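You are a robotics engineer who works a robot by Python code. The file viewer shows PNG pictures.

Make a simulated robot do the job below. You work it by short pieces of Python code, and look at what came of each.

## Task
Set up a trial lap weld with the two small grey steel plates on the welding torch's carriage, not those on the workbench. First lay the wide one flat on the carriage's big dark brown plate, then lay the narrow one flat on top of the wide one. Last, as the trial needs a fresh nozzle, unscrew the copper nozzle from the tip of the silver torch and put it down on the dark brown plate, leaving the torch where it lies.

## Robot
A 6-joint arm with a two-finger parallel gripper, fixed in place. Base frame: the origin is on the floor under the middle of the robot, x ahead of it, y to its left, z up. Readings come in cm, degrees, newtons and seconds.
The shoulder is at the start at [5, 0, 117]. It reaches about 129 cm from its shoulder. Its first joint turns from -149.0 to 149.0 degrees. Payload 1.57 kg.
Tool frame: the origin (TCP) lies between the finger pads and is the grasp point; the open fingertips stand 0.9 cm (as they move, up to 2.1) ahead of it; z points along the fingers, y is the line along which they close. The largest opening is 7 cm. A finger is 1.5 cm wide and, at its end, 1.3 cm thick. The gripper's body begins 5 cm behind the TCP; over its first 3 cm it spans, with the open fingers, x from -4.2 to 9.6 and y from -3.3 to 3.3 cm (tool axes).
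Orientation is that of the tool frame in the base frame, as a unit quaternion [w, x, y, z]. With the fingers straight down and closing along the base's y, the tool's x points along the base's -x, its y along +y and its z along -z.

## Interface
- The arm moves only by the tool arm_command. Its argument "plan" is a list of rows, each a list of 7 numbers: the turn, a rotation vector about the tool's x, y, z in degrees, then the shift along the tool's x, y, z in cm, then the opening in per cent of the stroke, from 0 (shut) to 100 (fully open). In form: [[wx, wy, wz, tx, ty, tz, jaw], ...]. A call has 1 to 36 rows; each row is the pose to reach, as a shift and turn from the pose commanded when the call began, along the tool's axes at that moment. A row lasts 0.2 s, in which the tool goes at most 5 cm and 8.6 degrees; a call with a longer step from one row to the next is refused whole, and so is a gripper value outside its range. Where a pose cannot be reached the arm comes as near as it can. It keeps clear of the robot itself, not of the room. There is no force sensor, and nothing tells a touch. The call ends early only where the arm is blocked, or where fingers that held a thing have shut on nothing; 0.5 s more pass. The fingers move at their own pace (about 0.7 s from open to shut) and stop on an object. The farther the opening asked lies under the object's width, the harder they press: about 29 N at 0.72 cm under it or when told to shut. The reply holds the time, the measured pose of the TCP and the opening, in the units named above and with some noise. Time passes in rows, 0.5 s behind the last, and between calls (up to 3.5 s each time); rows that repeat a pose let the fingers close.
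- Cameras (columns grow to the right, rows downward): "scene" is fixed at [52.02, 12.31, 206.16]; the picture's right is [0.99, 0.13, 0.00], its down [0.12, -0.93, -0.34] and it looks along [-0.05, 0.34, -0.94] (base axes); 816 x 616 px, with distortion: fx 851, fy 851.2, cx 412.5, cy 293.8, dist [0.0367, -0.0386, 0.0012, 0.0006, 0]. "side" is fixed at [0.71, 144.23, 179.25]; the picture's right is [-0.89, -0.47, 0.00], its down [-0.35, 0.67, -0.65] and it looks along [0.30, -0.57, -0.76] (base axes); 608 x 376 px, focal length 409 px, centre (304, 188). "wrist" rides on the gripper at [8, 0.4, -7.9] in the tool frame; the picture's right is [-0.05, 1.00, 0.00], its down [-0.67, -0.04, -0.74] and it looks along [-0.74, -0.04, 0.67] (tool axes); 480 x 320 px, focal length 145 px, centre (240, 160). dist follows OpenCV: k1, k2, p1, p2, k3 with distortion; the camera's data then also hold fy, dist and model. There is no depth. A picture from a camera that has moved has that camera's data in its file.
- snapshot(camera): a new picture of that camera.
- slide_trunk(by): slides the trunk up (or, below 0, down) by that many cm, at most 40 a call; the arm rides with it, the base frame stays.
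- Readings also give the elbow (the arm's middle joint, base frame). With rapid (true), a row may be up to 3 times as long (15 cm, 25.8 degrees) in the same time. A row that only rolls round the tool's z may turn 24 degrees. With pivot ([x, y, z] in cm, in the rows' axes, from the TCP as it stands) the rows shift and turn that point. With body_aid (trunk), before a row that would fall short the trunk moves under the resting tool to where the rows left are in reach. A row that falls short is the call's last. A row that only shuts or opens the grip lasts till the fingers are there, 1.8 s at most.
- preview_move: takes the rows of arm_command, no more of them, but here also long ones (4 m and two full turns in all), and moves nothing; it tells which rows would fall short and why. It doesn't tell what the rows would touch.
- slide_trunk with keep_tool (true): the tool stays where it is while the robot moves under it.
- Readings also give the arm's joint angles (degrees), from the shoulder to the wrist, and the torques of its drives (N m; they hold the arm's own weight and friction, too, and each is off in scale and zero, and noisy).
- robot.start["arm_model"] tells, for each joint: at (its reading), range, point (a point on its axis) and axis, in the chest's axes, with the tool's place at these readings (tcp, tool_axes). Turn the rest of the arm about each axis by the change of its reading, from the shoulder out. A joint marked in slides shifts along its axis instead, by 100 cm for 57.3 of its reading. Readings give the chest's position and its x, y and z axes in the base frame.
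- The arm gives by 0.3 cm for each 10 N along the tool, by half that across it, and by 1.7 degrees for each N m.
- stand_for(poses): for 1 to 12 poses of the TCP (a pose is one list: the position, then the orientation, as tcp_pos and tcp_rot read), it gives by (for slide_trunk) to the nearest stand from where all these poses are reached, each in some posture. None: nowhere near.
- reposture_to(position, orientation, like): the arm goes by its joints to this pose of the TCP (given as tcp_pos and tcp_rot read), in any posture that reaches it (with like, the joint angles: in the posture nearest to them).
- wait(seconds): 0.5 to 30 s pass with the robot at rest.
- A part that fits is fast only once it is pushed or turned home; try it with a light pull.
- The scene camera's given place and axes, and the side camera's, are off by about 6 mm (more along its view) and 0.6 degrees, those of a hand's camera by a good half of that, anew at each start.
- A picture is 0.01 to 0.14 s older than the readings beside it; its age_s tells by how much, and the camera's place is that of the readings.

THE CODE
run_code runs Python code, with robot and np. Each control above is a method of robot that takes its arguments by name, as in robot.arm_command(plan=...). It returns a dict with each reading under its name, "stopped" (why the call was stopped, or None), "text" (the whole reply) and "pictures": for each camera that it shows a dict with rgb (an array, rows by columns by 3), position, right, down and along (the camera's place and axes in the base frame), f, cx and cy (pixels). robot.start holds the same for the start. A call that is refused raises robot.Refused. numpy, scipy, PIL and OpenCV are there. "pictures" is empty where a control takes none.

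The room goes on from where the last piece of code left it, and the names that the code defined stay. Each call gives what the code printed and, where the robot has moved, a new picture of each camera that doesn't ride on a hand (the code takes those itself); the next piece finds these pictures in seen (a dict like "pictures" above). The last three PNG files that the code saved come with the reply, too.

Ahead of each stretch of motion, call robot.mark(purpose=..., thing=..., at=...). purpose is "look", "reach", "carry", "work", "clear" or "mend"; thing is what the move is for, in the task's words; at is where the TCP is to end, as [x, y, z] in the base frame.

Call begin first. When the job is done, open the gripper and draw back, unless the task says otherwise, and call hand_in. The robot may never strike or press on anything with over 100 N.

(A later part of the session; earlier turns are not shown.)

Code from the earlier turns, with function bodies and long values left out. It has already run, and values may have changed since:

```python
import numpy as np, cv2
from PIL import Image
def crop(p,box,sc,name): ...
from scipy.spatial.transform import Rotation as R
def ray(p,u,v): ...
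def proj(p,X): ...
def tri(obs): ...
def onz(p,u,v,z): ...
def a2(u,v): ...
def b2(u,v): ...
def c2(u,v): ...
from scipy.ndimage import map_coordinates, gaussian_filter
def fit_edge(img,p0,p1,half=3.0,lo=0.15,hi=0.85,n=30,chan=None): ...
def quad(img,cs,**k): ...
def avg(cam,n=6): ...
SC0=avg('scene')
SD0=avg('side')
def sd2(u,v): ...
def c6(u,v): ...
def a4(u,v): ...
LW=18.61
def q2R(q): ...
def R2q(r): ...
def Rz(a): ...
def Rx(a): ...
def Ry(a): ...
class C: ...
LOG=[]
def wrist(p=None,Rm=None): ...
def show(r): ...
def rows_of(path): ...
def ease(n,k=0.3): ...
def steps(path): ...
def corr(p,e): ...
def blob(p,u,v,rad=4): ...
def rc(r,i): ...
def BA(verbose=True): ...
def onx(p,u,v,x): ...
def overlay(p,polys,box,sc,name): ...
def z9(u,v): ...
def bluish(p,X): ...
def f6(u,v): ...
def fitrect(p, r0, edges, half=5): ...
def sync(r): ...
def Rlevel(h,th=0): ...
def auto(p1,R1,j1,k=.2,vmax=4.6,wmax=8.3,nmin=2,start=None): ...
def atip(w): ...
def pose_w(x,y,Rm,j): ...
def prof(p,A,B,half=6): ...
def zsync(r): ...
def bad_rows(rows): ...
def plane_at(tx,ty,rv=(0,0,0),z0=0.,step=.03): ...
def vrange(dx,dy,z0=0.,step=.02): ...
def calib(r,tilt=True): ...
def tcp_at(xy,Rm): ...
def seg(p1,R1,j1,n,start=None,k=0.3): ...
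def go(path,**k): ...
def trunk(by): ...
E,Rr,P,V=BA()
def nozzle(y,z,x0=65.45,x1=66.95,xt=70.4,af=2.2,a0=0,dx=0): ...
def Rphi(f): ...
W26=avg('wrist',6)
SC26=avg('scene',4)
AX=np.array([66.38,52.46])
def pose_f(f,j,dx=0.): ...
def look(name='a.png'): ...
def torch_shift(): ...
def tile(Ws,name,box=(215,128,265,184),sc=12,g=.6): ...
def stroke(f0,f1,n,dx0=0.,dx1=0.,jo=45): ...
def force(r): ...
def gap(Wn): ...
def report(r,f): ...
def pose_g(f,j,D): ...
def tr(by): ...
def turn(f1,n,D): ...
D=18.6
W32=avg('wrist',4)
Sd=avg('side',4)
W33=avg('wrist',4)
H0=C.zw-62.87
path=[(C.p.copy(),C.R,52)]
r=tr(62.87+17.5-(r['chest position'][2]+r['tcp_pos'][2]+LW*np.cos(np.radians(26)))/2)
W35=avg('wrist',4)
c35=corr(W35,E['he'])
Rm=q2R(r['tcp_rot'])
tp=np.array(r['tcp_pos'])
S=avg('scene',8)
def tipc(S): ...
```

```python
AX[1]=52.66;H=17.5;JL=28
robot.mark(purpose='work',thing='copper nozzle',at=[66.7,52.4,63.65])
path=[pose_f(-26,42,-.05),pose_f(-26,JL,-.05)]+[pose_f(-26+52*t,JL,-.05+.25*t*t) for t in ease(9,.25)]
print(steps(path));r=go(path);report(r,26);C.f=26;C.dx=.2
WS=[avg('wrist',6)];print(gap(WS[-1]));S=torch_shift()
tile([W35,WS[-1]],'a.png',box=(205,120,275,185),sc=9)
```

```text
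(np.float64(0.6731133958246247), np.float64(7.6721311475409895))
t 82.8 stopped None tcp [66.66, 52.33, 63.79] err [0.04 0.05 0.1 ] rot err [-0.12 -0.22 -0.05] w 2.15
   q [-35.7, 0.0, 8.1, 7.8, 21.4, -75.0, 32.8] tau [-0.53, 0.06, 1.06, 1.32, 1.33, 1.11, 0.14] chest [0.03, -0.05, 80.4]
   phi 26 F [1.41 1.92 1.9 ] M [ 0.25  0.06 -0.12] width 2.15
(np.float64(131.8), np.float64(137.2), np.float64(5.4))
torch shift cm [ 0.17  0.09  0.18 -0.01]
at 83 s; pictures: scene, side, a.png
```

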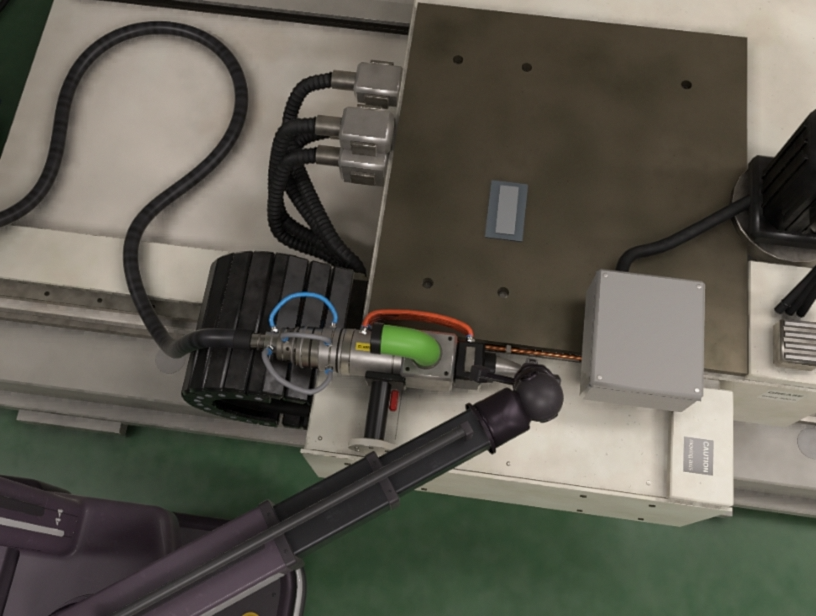

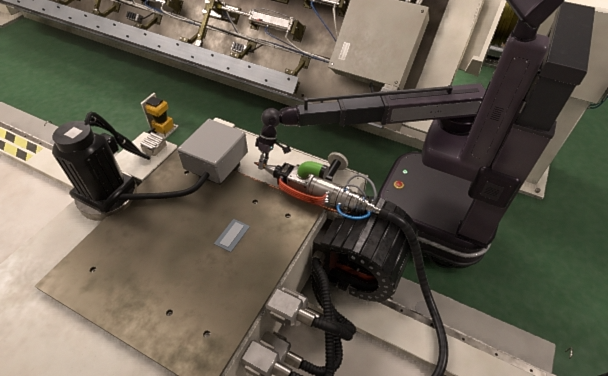

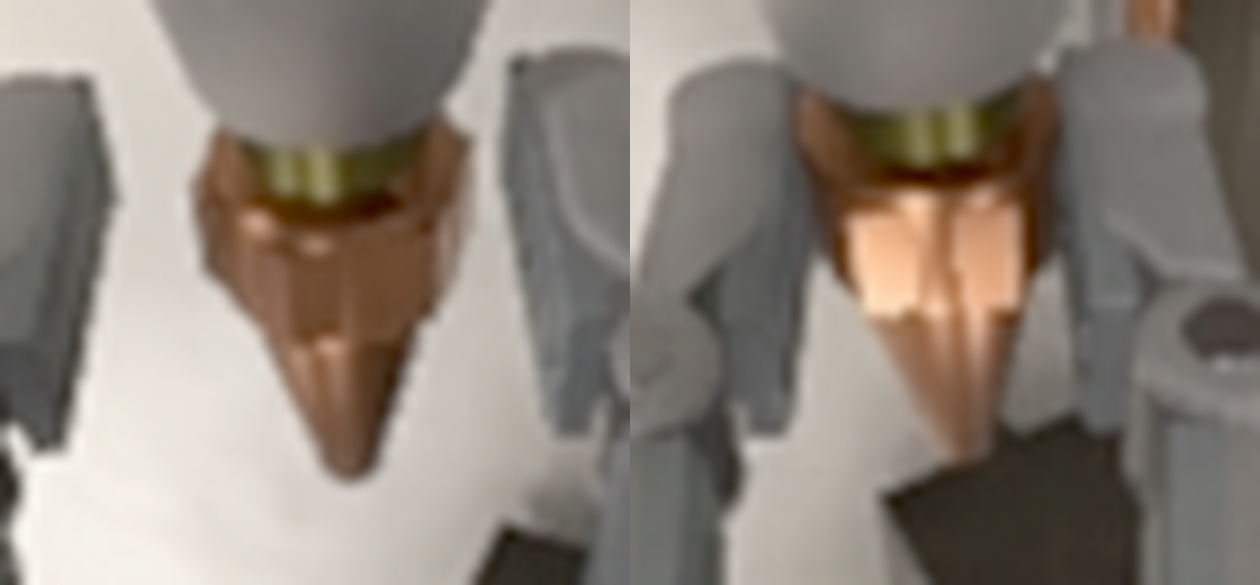

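```python
def back_rows():
    return [(C.p.copy(),C.R,47)]+[pose_f(26-52*t,47,.2-.25*t) for t in ease(8,.2)]+[pose_f(-26,JL,-.05)]
robot.mark(purpose='work',thing='copper nozzle',at=[66.7,52.4,63.65])
r=go(back_rows()+[pose_f(-26+26*t,JL,-.05) for t in ease(5,.3)]);report(r,0);Wm=avg('wrist',4)
tile([WS[-1],Wm],'a.png',box=(205,120,275,205),sc=9);print(gap(Wm))
if r['gripper_width']<2.28:
    r=go([pose_f(26*t,JL,-.05+.25*t*t) for t in ease(5,.3)]);report(r,26);WS.append(avg('wrist',6));print(gap(WS[-1]));S=torch_shift()
    tile(WS[-2:],'b.png',box=(205,120,275,185),sc=9)
```

```text
t 86.9 stopped None tcp [66.42, 52.68, 61.91] err [0.05 0.02 0.1 ] rot err [-0.11 -0.23 -0.11] w 2.08
   q [-40.7, 0.0, 9.6, 9.3, -0.2, -89.9, 40.7] tau [-0.18, 0.03, 1.76, 1.97, 0.36, 0.71, -0.04] chest [-0.02, -0.02, 80.46]
   phi 0 F [ 2.52  2.5  -2.27] M [0.17 0.16 0.04] width 2.08
(np.float64(152.0), np.float64(156.8), np.float64(4.8))
t 88.3 stopped None tcp [66.6, 52.36, 63.6] err [-0.02  0.08 -0.09] rot err [ 0.13 -0.11 -0.03] w 2.15
   q [-35.7, 0.0, 8.1, 7.8, 21.6, -75.0, 32.7] tau [1.01, 0.01, 0.61, 0.76, 1.5, 1.54, 0.07] chest [0.08, -0.03, 80.41]
   phi 26 F [ 1.88 -0.38  2.8 ] M [ 0.9  -0.11 -0.13] width 2.15
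(np.float64(133.0), np.float64(138.5), np.float64(5.5))
torch shift cm [ 0.17  0.08  0.19 -0.02]
at 88 s; pictures: scene, side, a.png, b.png
```

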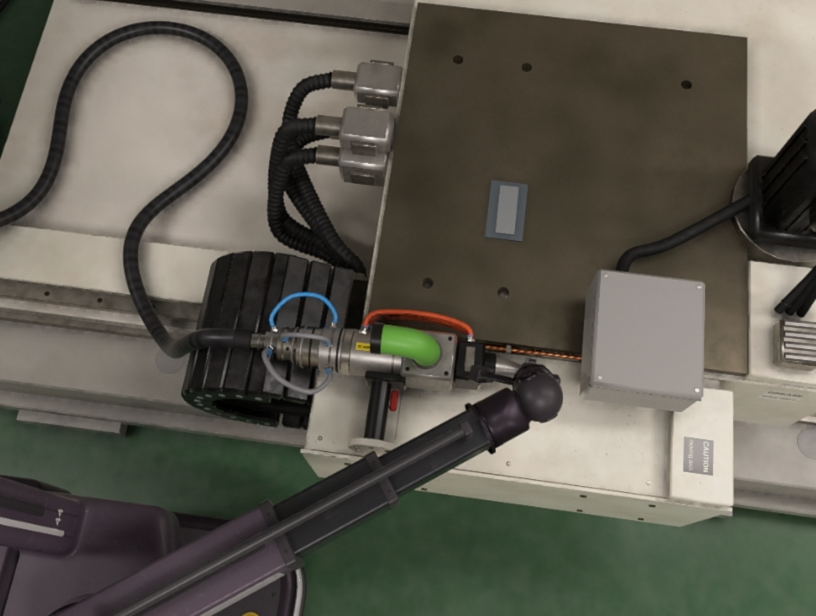

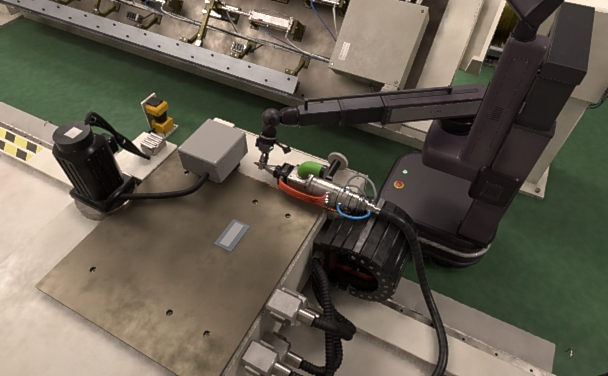

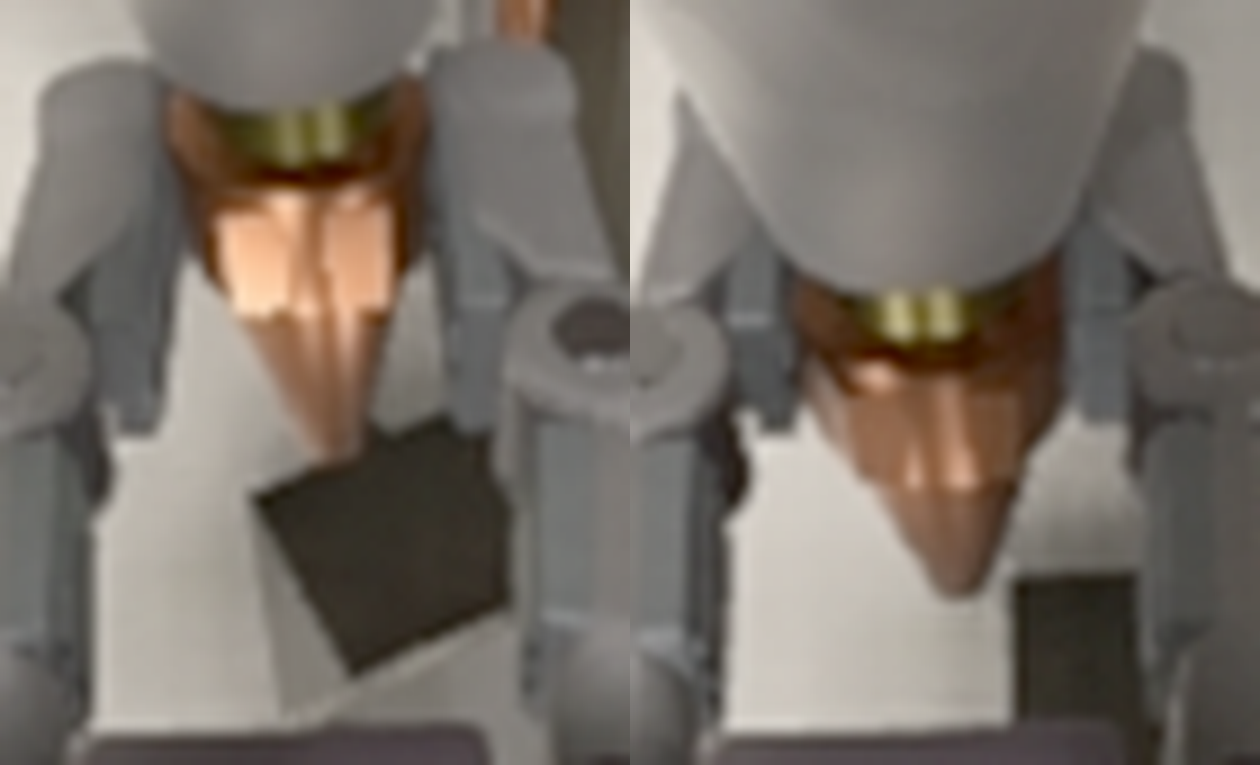

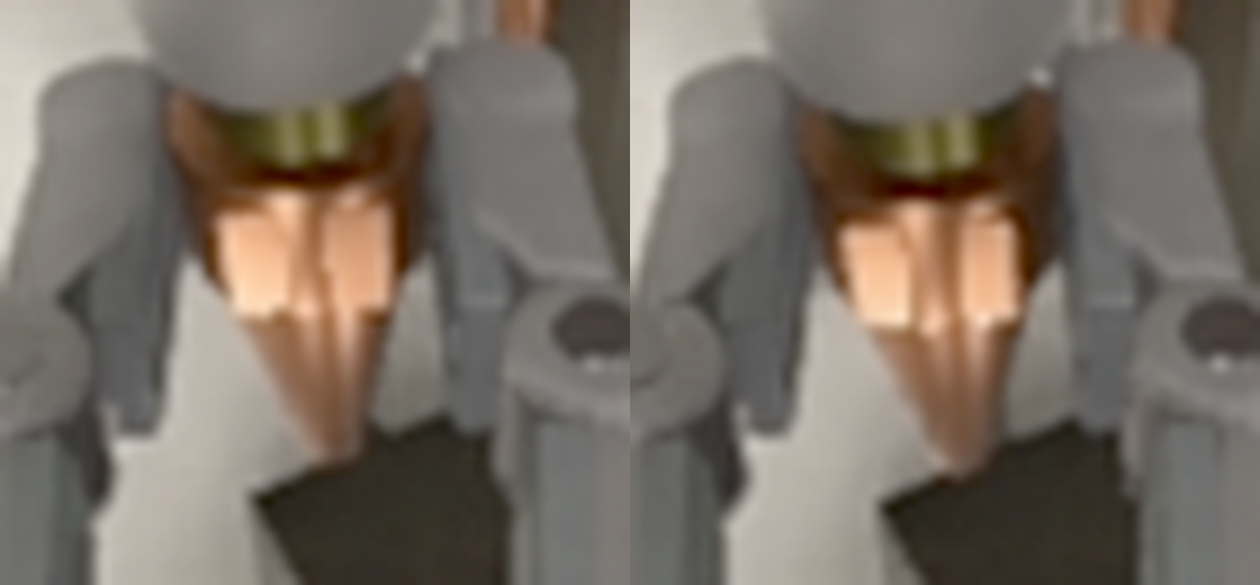

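```python
def cycle():
    r=go(back_rows()+[pose_f(-26+52*t,JL,-.05+.25*t*t) for t in ease(9,.25)]);F,M=report(r,26)
    WS.append(avg('wrist',6));g=gap(WS[-1]);g0=gap(WS[-2]);print('gap',g);torch_shift()
    return F[2]>1.2 and abs(g[2]-g0[2])<.9 and abs(g[1]-g0[1])<2.2 and 1.98<r['gripper_width']<2.28
robot.mark(purpose='work',thing='copper nozzle',at=[66.7,52.4,63.65])
for i in range(3):
    if not cycle():print('changed');break
tile(WS[-3:],'b.png',box=(210,115,270,190),sc=8);crop(avg('side',4),(235,130,305,190),12,'c.png')
```

```text
t 93.5 stopped None tcp [66.65, 52.33, 63.64] err [ 0.03  0.05 -0.05] rot err [-0.12  0.06  0.25] w 2.15
   q [-35.6, 0.0, 8.1, 7.9, 21.6, -75.3, 32.6] tau [0.72, 0.04, 1.29, 1.61, 1.76, 1.81, 0.03] chest [0.06, 0.0, 80.45]
   phi 26 F [2.82 0.79 3.17] M [ 0.99 -0.06 -0.07] width 2.15
gap (np.float64(132.1), np.float64(137.6), np.float64(5.5))
torch shift cm [ 0.18  0.07  0.18 -0.01]
t 98.7 stopped None tcp [66.71, 52.39, 63.54] err [ 0.09  0.11 -0.15] rot err [ 0.02 -0.03  0.11] w 2.15
   q [-35.6, 0.0, 8.1, 7.8, 21.8, -75.2, 32.6] tau [-1.03, 0.05, 1.64, 2.04, 2.15, 1.8, 0.03] chest [0.1, 0.12, 80.43]
   phi 26 F [2.01 3.2  2.91] M [ 0.86 -0.04 -0.05] width 2.15
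gap (np.float64(132.7), np.float64(137.9), np.float64(5.2))
torch shift cm [ 0.2   0.01  0.17 -0.05]
t 103.6 stopped None tcp [66.76, 52.44, 63.58] err [ 0.14  0.16 -0.11] rot err [-0.1   0.09  0.14] w 2.15
   q [-35.6, 0.0, 8.1, 7.9, 21.7, -75.2, 32.5] tau [0.85, 0.03, 1.38, 1.7, 1.46, 1.47, 0.06] chest [0.1, 0.14, 80.47]
   phi 26 F [3.07 0.74 3.17] M [ 0.62  0.11 -0.02] width 2.15
gap (np.float64(131.9), np.float64(137.5), np.float64(5.6))
torch shift cm [ 0.2   0.    0.16 -0.1 ]
at 104 s; pictures: scene, side, b.png, c.png
```

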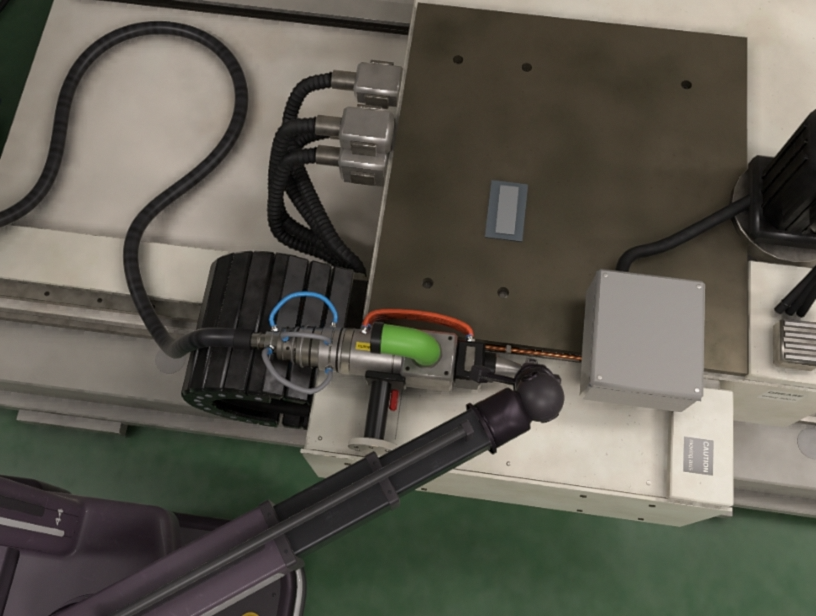

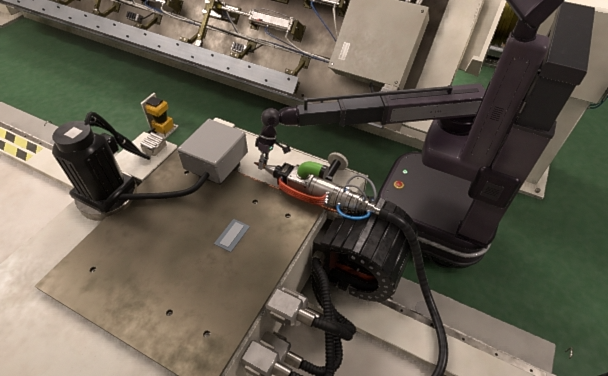

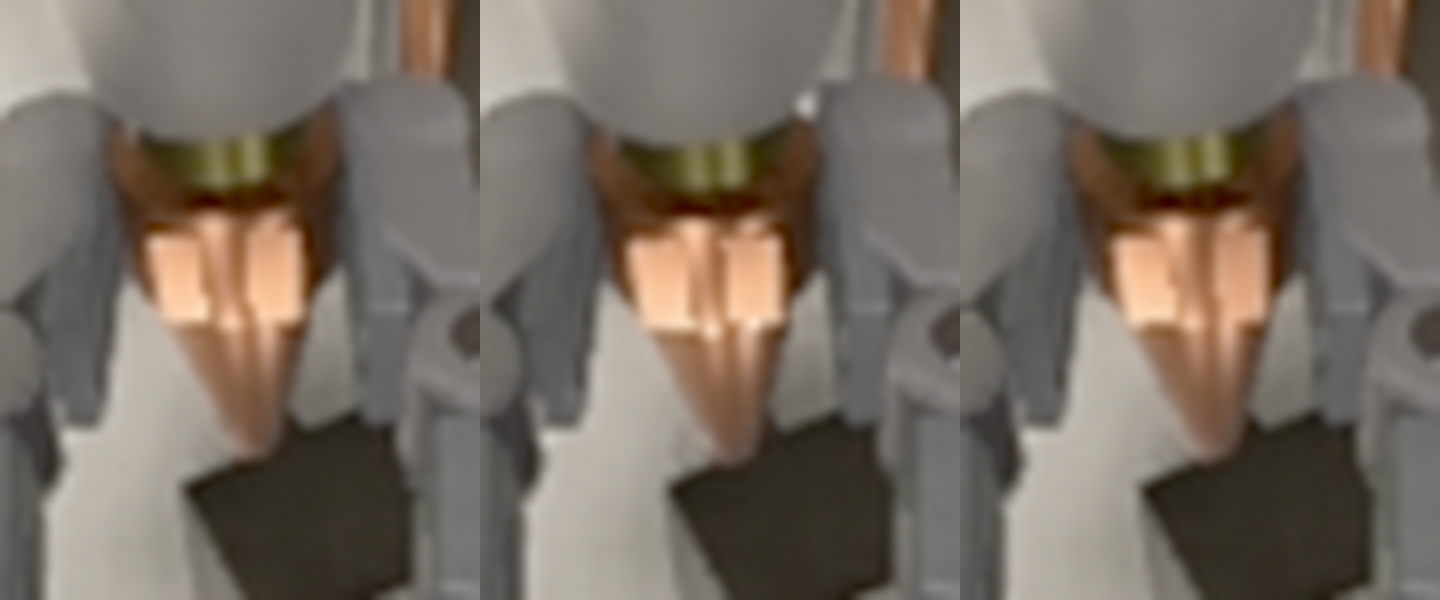

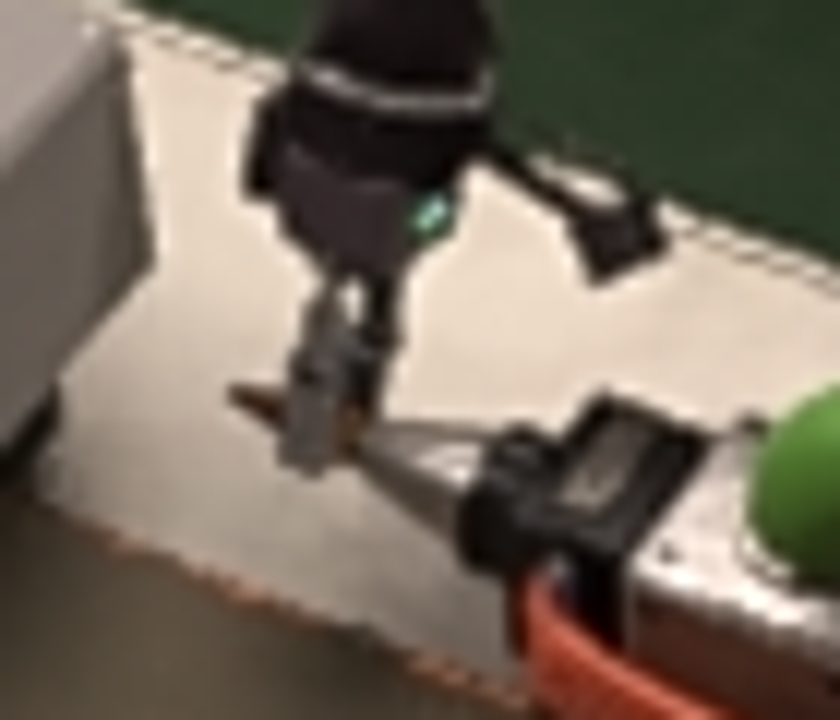

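```python
def fine(Wn):
    a=Wn['rgb'].astype(float);vs=np.arange(124,165,.05);out=[]
    def prof(us):return np.array([[map_coordinates(a[...,c],[vs,np.full_like(vs,u)+(vs-150)*.07],order=3) for u in us] for c in range(3)]).mean(1)
    def edge(y,lo,hi,sg):
        g=sg*np.gradient(y)*((vs>lo)&(vs<hi));k=g.argmax();m=np.clip(g,0,None)**2*(np.abs(vs-vs[k])<1.3);return (m@vs)/m.sum()
    p=prof(np.linspace(233,246,14));e0=edge(p[2],128,137,-1)
    p2=prof(np.r_[np.linspace(232,236,5),np.linspace(243,247,5)]);e1=edge(p2[1],140,147,1);e2=edge(p2[1],152,160,-1)
    return np.array([e0,e1-e0,e2-e0])
for w_ in WS:print(fine(w_))
```

```text
[131.44   9.3   22.64]
[132.57  12.06  23.  ]
[131.65   9.59  23.05]
[132.3   12.24  23.31]
[131.49   9.82  23.27]
at 104 s; pictures: none, as the robot has not moved
```

```python
AX[1]=52.63;AX[0]=66.45
robot.mark(purpose='work',thing='copper nozzle',at=[66.7,52.4,63.65])
for i in range(4):
    ok=cycle();print(fine(WS[-1]))
    if not ok:print('changed');break
tile(WS[-3:],'b.png',box=(210,115,270,190),sc=8);crop(avg('side',4),(235,130,305,190),12,'c.png')
```

```text
t 108.5 stopped None tcp [66.78, 52.27, 63.68] err [ 0.13  0.02 -0.01] rot err [-0.23 -0.25  0.06] w 2.15
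   q [-35.6, 0.0, 8.1, 7.9, 21.4, -75.1, 32.7] tau [-0.76, 0.06, 1.87, 2.24, 1.94, 1.78, 0.08] chest [0.0, -0.05, 80.39]
   phi 26 F [2.56 3.13 3.54] M [ 0.67  0.01 -0.08] width 2.15
gap (np.float64(131.2), np.float64(136.7), np.float64(5.5))
torch shift cm [ 0.23 -0.14  0.18 -0.15]
[130.68  10.25  23.93]
t 113.8 stopped None tcp [66.74, 52.28, 63.7] err [0.09 0.03 0.01] rot err [-0.12 -0.14  0.09] w 2.15
   q [-35.6, 0.0, 8.1, 7.9, 21.6, -75.2, 32.7] tau [-1.86, 0.04, -0.31, -0.33, 1.94, 0.71, 0.02] chest [-0.01, -0.06, 80.37]
   phi 26 F [-2.    1.75  2.01] M [ 0.51 -0.04 -0.04] width 2.15
gap (np.float64(131.4), np.float64(136.9), np.float64(5.5))
torch shift cm [ 0.22 -0.15  0.17 -0.16]
[131.    10.12  23.7 ]
t 118.9 stopped None tcp [66.81, 52.33, 63.67] err [ 0.16  0.08 -0.02] rot err [-0.12 -0.14  0.09] w 2.15
   q [-35.7, 0.0, 8.1, 7.9, 21.5, -75.1, 32.7] tau [0.19, 0.01, 0.23, 0.4, 1.8, 1.05, 0.03] chest [0.0, -0.05, 80.39]
   phi 26 F [0.64 0.13 3.54] M [0.73 0.12 0.03] width 2.15
gap (np.float64(131.6), np.float64(137.0), np.float64(5.4))
torch shift cm [ 0.23 -0.15  0.21 -0.23]
[131.22  10.12  23.57]
t 124.1 stopped None tcp [66.74, 52.15, 63.71] err [ 0.09 -0.1   0.02] rot err [-0.1  -0.06 -0.25] w 2.07
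   q [-35.6, 0.0, 8.0, 7.9, 21.6, -75.2, 32.9] tau [0.26, 0.03, 0.37, 0.0, 0.79, 0.55, -0.02] chest [-0.05, -0.08, 80.4]
   phi 26 F [ 0.5  -0.09 -0.37] M [0.17 0.03 0.04] width 2.07
gap (np.float64(130.3), np.float64(132.4), np.float64(2.1))
torch shift cm [ 0.2  -0.24  0.16 -0.18]
[130.56  11.42  25.25]
changed
at 124 s; pictures: scene, side, b.png, c.png
```

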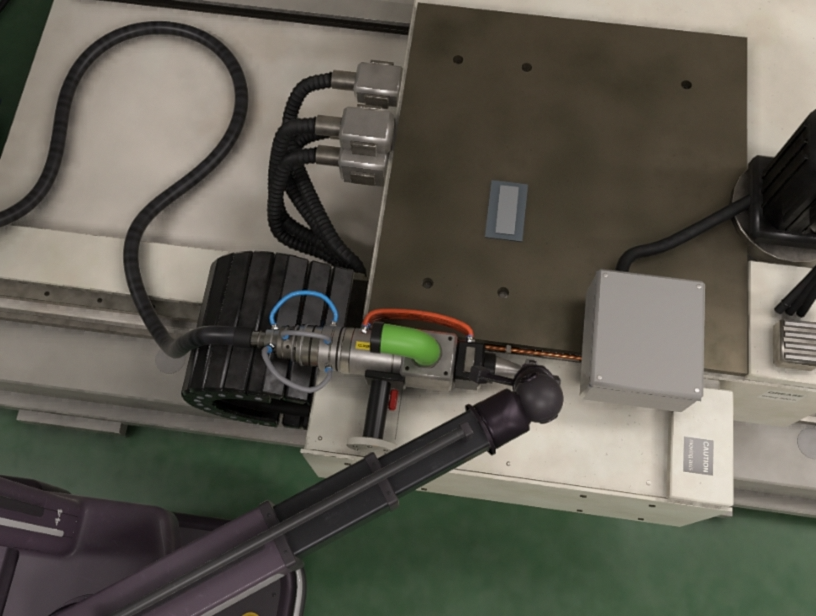

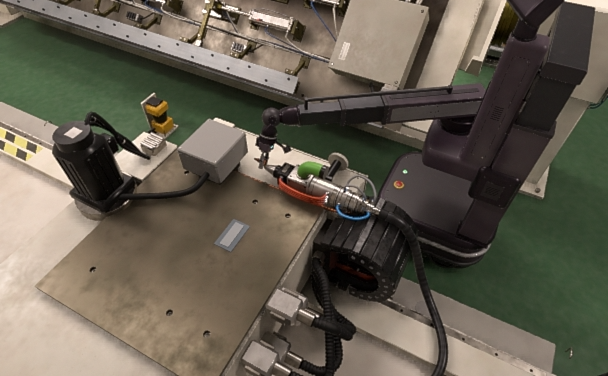

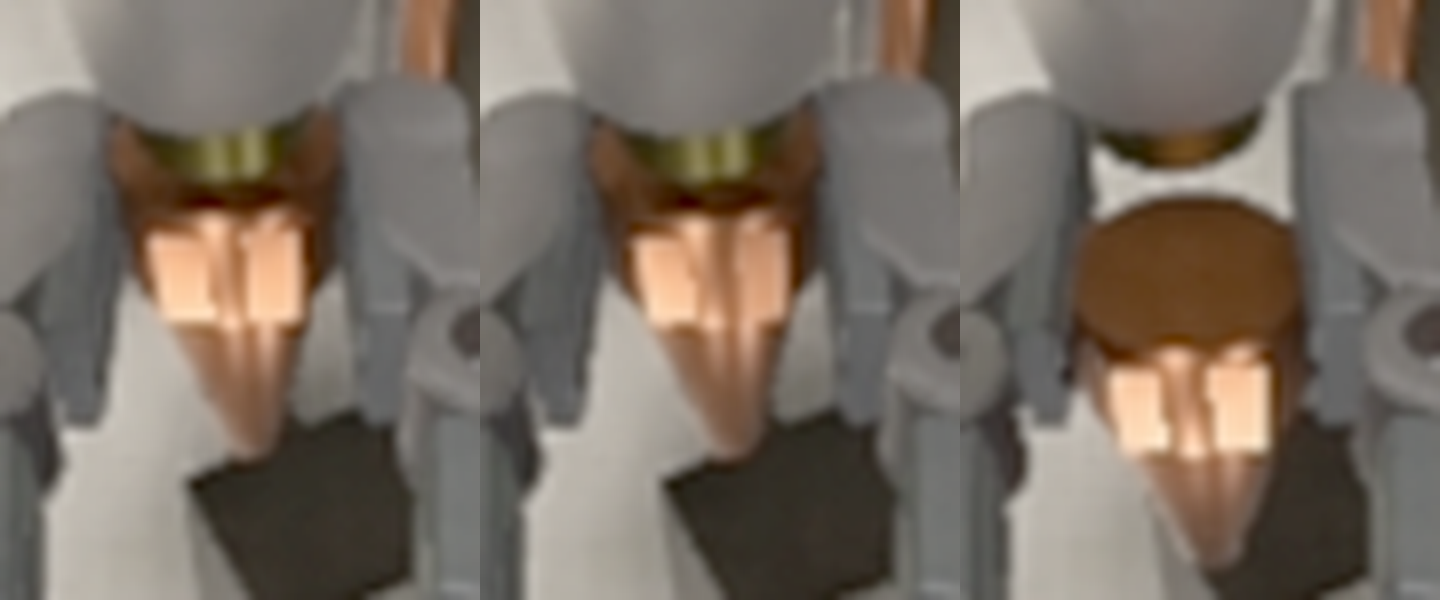

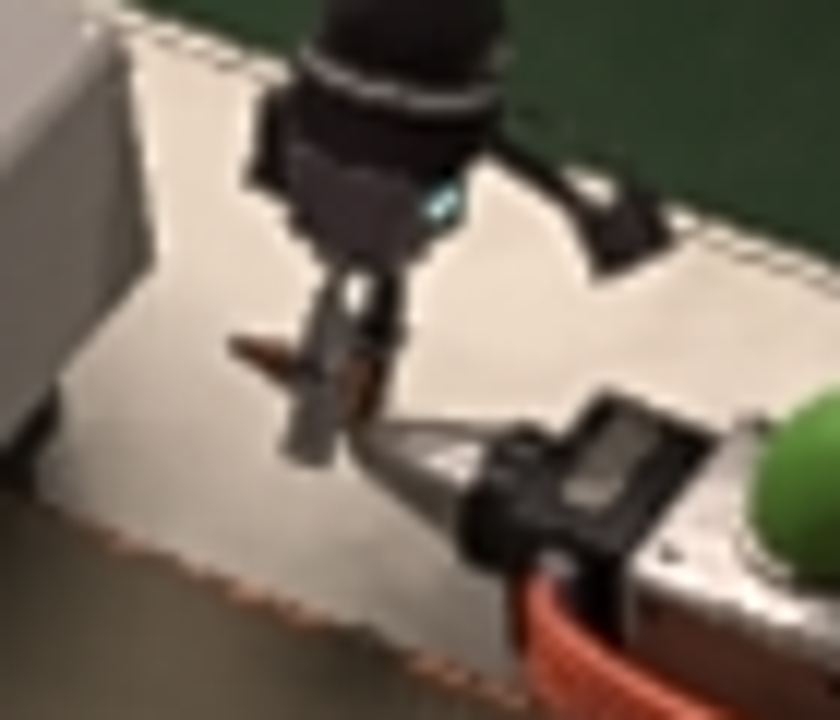

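```python
robot.mark(purpose='carry',thing='copper nozzle',at=[68.8,75.5,62.1])
r=tr(2.5)
w0=wrist();w0[2]=C.zw;p0=C.p.copy();path=[]
for t in ease(12,.3):
    u=np.clip((t-.04)/.96,0,1);Rm=Rphi(26*(1-u));sx=1-(1-min(1,t/.22))**2
    path.append((tcp_at([p0[0]+(68.7-p0[0])*sx,p0[1]+(75.5-p0[1])*u],Rm),Rm,JL))
print(steps(path));r=go(path)
Wn=avg('wrist',4);crop(Wn,(120,40,360,220),4,'a.png')
assert r['gripper_width']>1.99
r=trunk(62.1-(r['tcp_pos'][2]+r['chest position'][2]-LW)/2);print(r['chest axes'][2])
Wn=avg('wrist',4);crop(Wn,(120,40,360,220),4,'b.png');crop(avg('side',4),(190,160,280,260),9,'c.png')
```

```text
t 125.1 stopped None tcp [66.66, 52.21, 66.19] err [ 0.01 -0.04  0.  ] rot err [-0.1  -0.06 -0.25] w 2.07
   q [-35.6, 0.0, 8.0, 7.9, 21.7, -75.2, 32.9] tau [-0.12, 0.02, 0.06, 0.08, 0.76, 0.51, 0.0] chest [-0.01, -0.04, 82.93]
   plane -0.04000000000000001
(np.float64(2.886361030415659), np.float64(3.2072368421052686))
t 128.0 stopped None tcp [68.72, 75.48, 64.24] err [ 0.02 -0.02 -0.07] rot err [-0.11  0.   -0.11] w 2.07
   q [-49.8, 0.0, 14.6, 14.5, -0.1, -90.0, 50.0] tau [0.16, 0.05, -0.29, -0.13, 0.1, 0.11, -0.01] chest [-0.01, -0.04, 82.9]
t 128.9 stopped None tcp [68.78, 75.53, 62.13] err [ 0.08  0.03 -0.01] rot err [-0.11  0.   -0.11] w 2.07
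   q [-49.8, 0.0, 14.6, 14.5, -0.1, -90.0, 49.9] tau [-0.14, -0.01, 0.08, 0.12, 0.02, -0.01, 0.0] chest [0.11, 0.05, 80.71]
[0.0, 0.0002, 1.0]
at 129 s; pictures: scene, side, a.png, b.png, c.png
```

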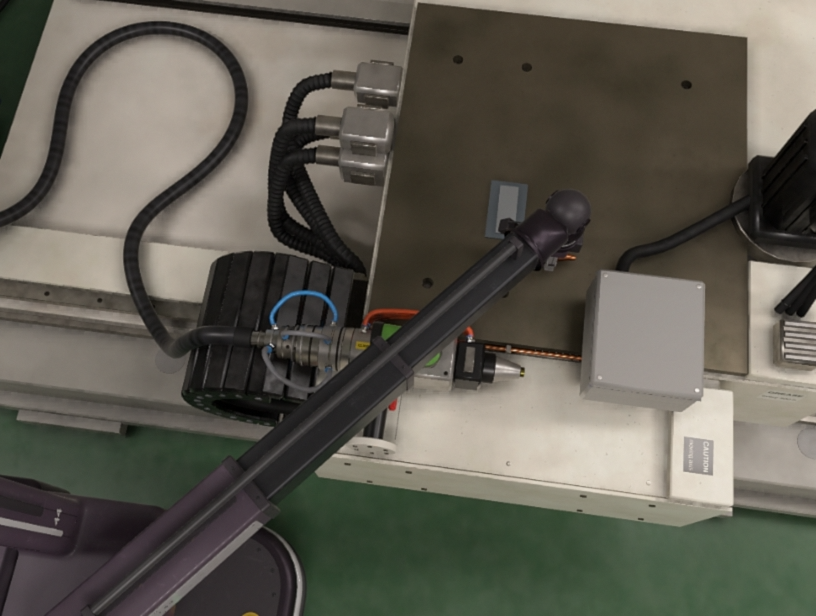

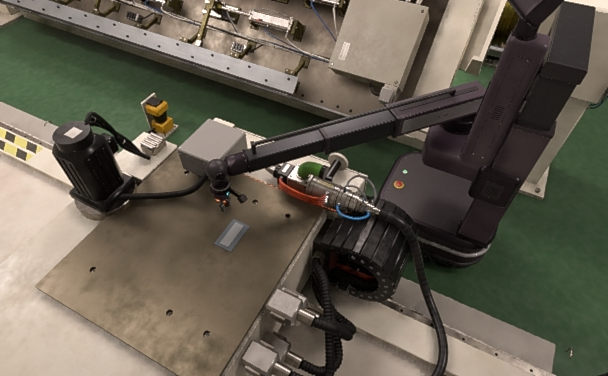

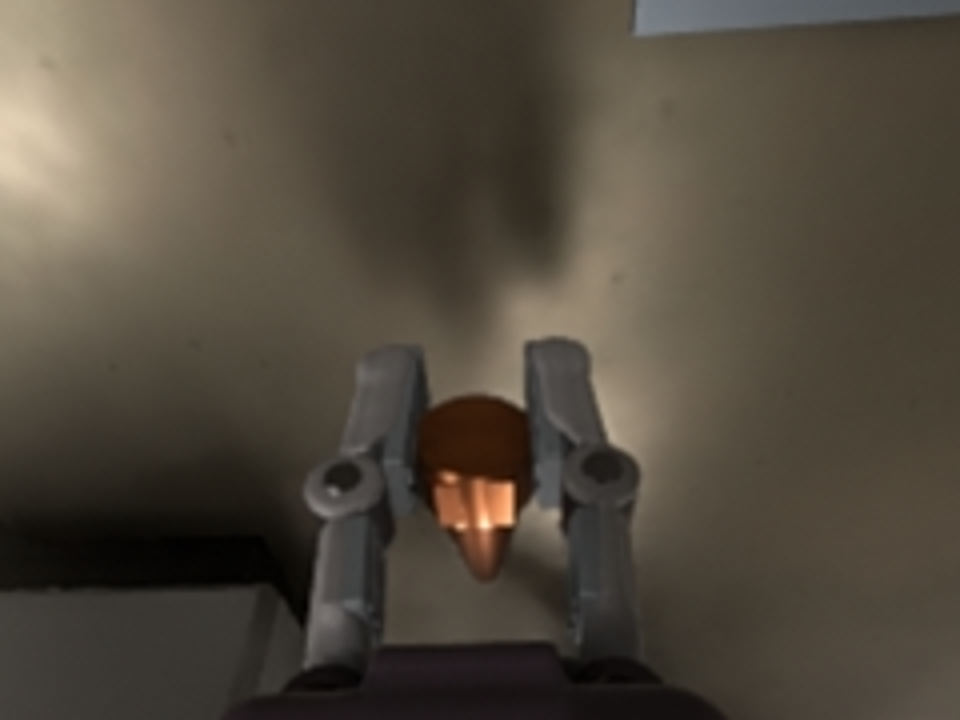

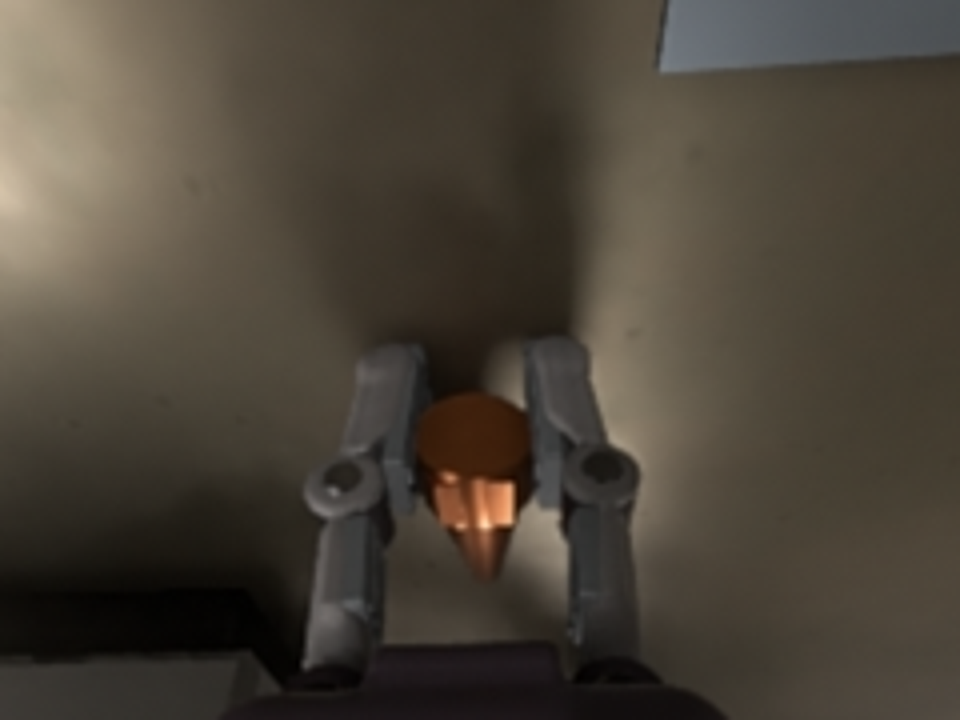

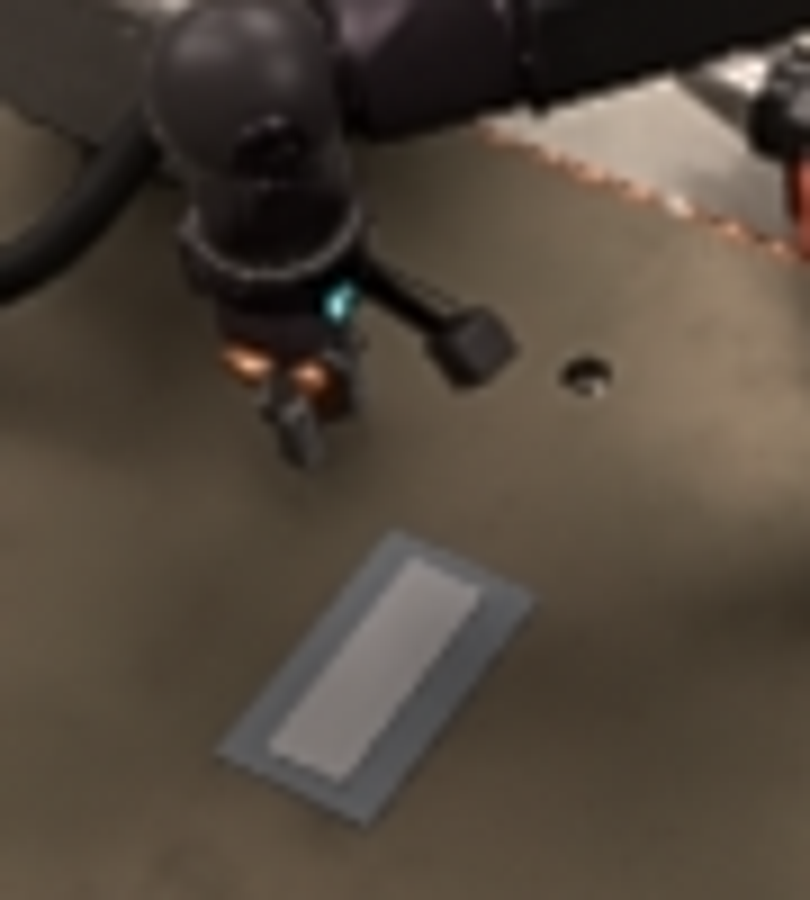

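```python
robot.mark(purpose='clear',thing='copper nozzle',at=[68.8,75.5,80.1])
r=go([(C.p.copy(),C.R,j) for j in(32.5,38,47,100)])
Wn=avg('wrist',4);crop(Wn,(120,40,360,220),4,'a.png')
r=trunk(18)
Wf=avg('wrist',4);crop(Wf,(0,0,480,320),2,'b.png');SDf=avg('side',6);crop(SDf,(180,140,400,270),6,'c.png')
```

```text
t 130.5 stopped None tcp [68.78, 75.54, 62.16] err [0.08 0.04 0.02] rot err [-0.11  0.   -0.11] w 6.97
   q [-49.8, 0.0, 14.6, 14.5, -0.1, -90.0, 49.9] tau [0.04, 0.08, -0.02, 0.22, 0.03, -0.01, 0.0] chest [0.11, 0.04, 80.73]
t 133.1 stopped None tcp [68.9, 75.5, 80.05] err [ 0.2   0.   -0.09] rot err [-0.11  0.   -0.11] w 6.97
   q [-49.8, 0.0, 14.7, 14.5, -0.1, -90.0, 49.9] tau [-0.09, 0.03, -0.04, 0.2, 0.03, -0.02, 0.0] chest [0.08, 0.06, 98.65]
at 133 s; pictures: scene, side, a.png, b.png, c.png
```

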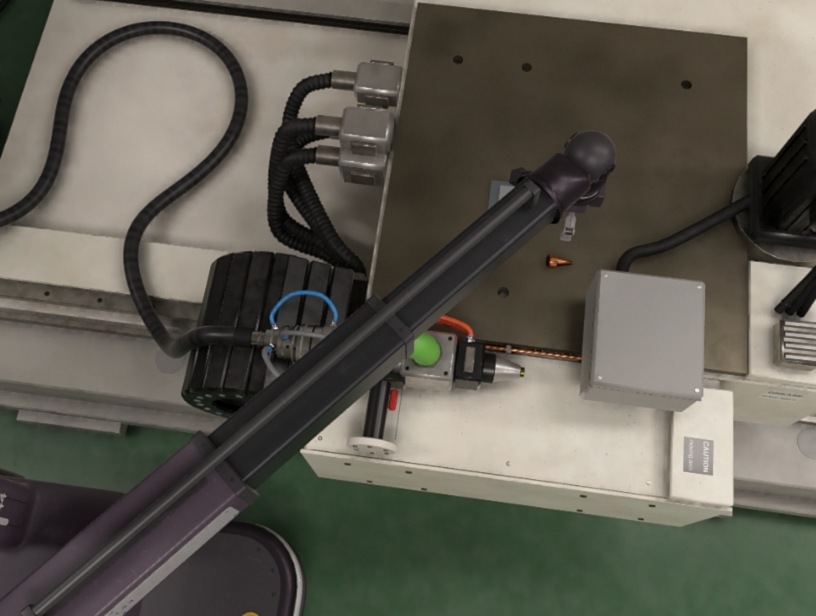

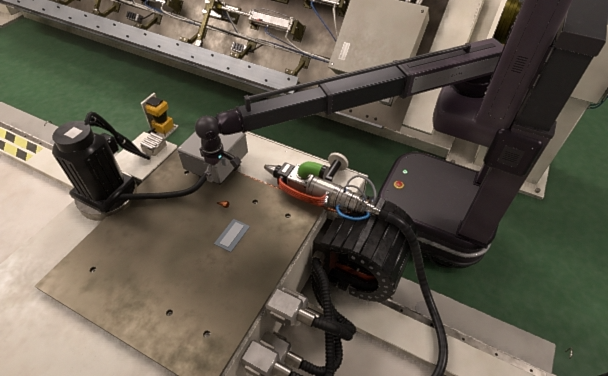

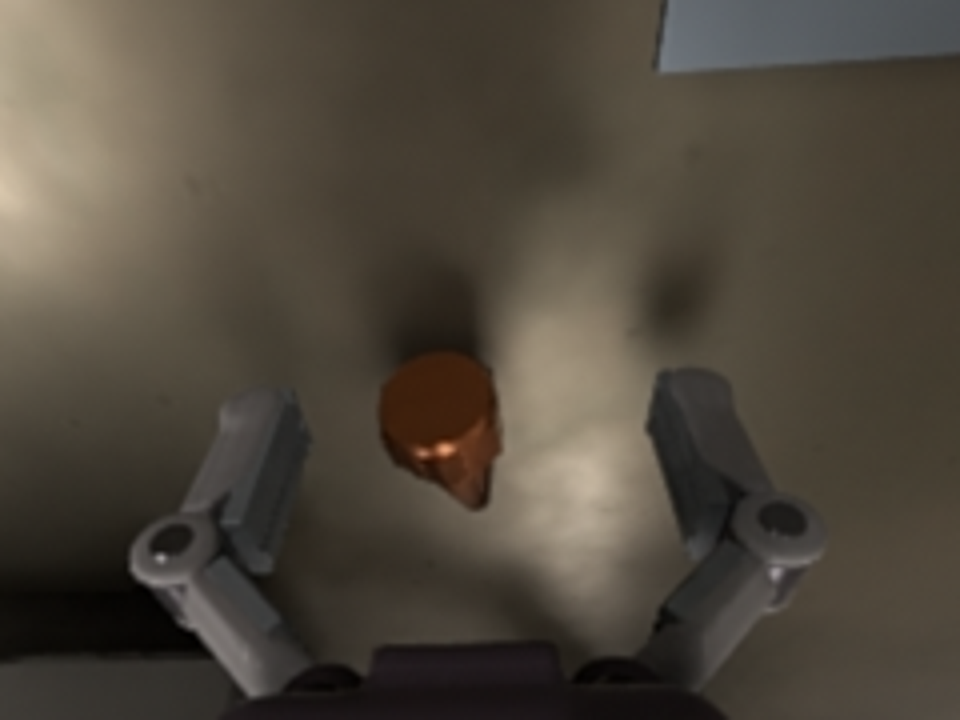

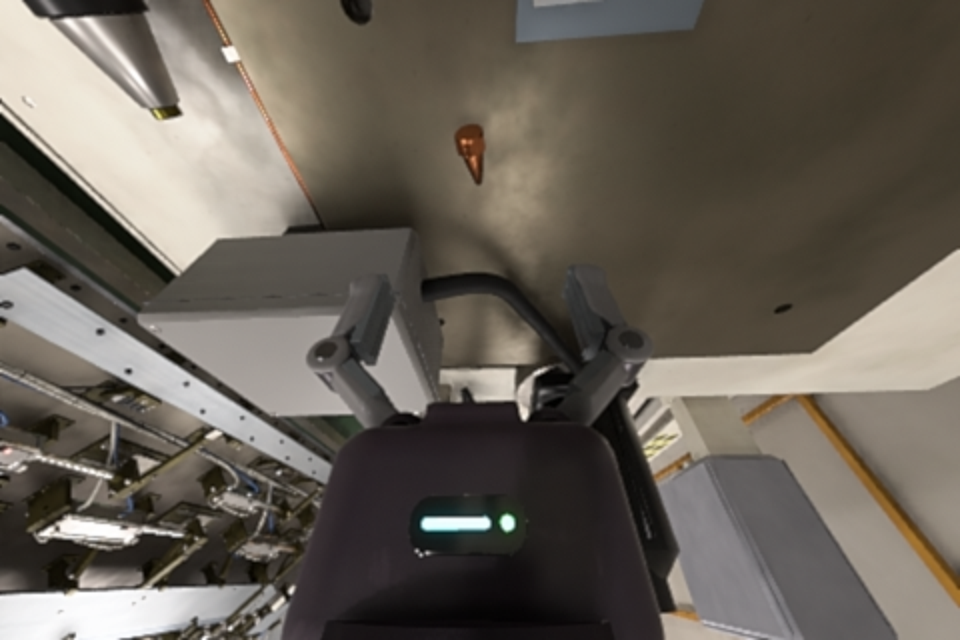

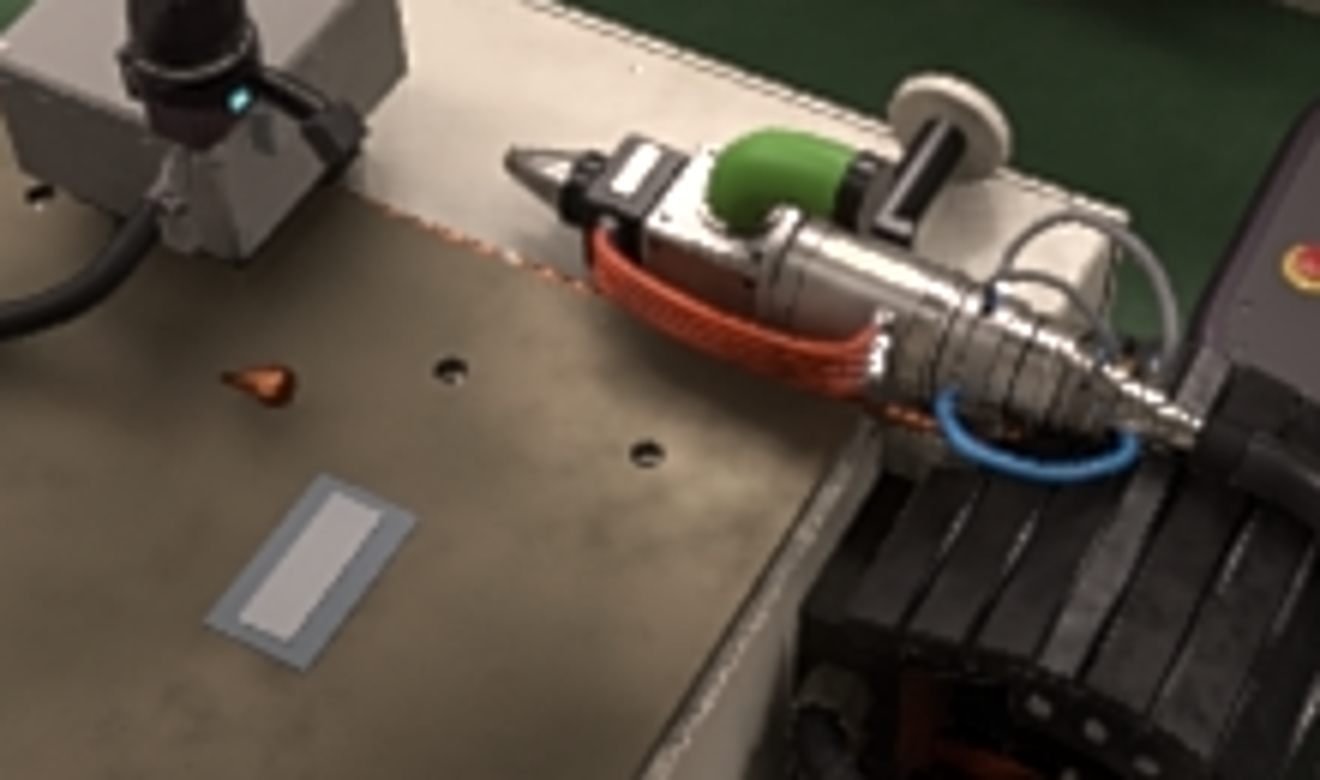

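```python
S=avg('scene',6)
for nm,(x0,y0,x1,y1) in {'torch front':(456,338,516,392),'torch rear':(238,328,290,352),'handle':(352,385,402,455)}.items():
    t=SC0['rgb'][y0:y1,x0:x1];m=cv2.matchTemplate(S['rgb'][y0-12:y1+12,x0-12:x1+12],t,cv2.TM_CCOEFF_NORMED);k=np.unravel_index(m.argmax(),m.shape);print(nm,'shift cm',(np.array(k[::-1])-12)*.175,round(float(m.max()),2))
print('nozzle at release',onz(corr(Wn,E['he']),120+438/4,40+398/4,61.5),'now',onz(corr(Wf,E['he']),469/2,133/2,61.5))
```

```text
torch front shift cm [ 0.17 -0.17] 0.96
torch rear shift cm [ 0.17 -0.35] 0.93
handle shift cm [ 0.17 -0.17] 0.96
nozzle at release [68.59 74.77 61.5 ] now [68.41 74.84 61.5 ]
at 133 s; pictures: none, as the robot has not moved
```

Request:
hand_in()

```text
Handed in.
```

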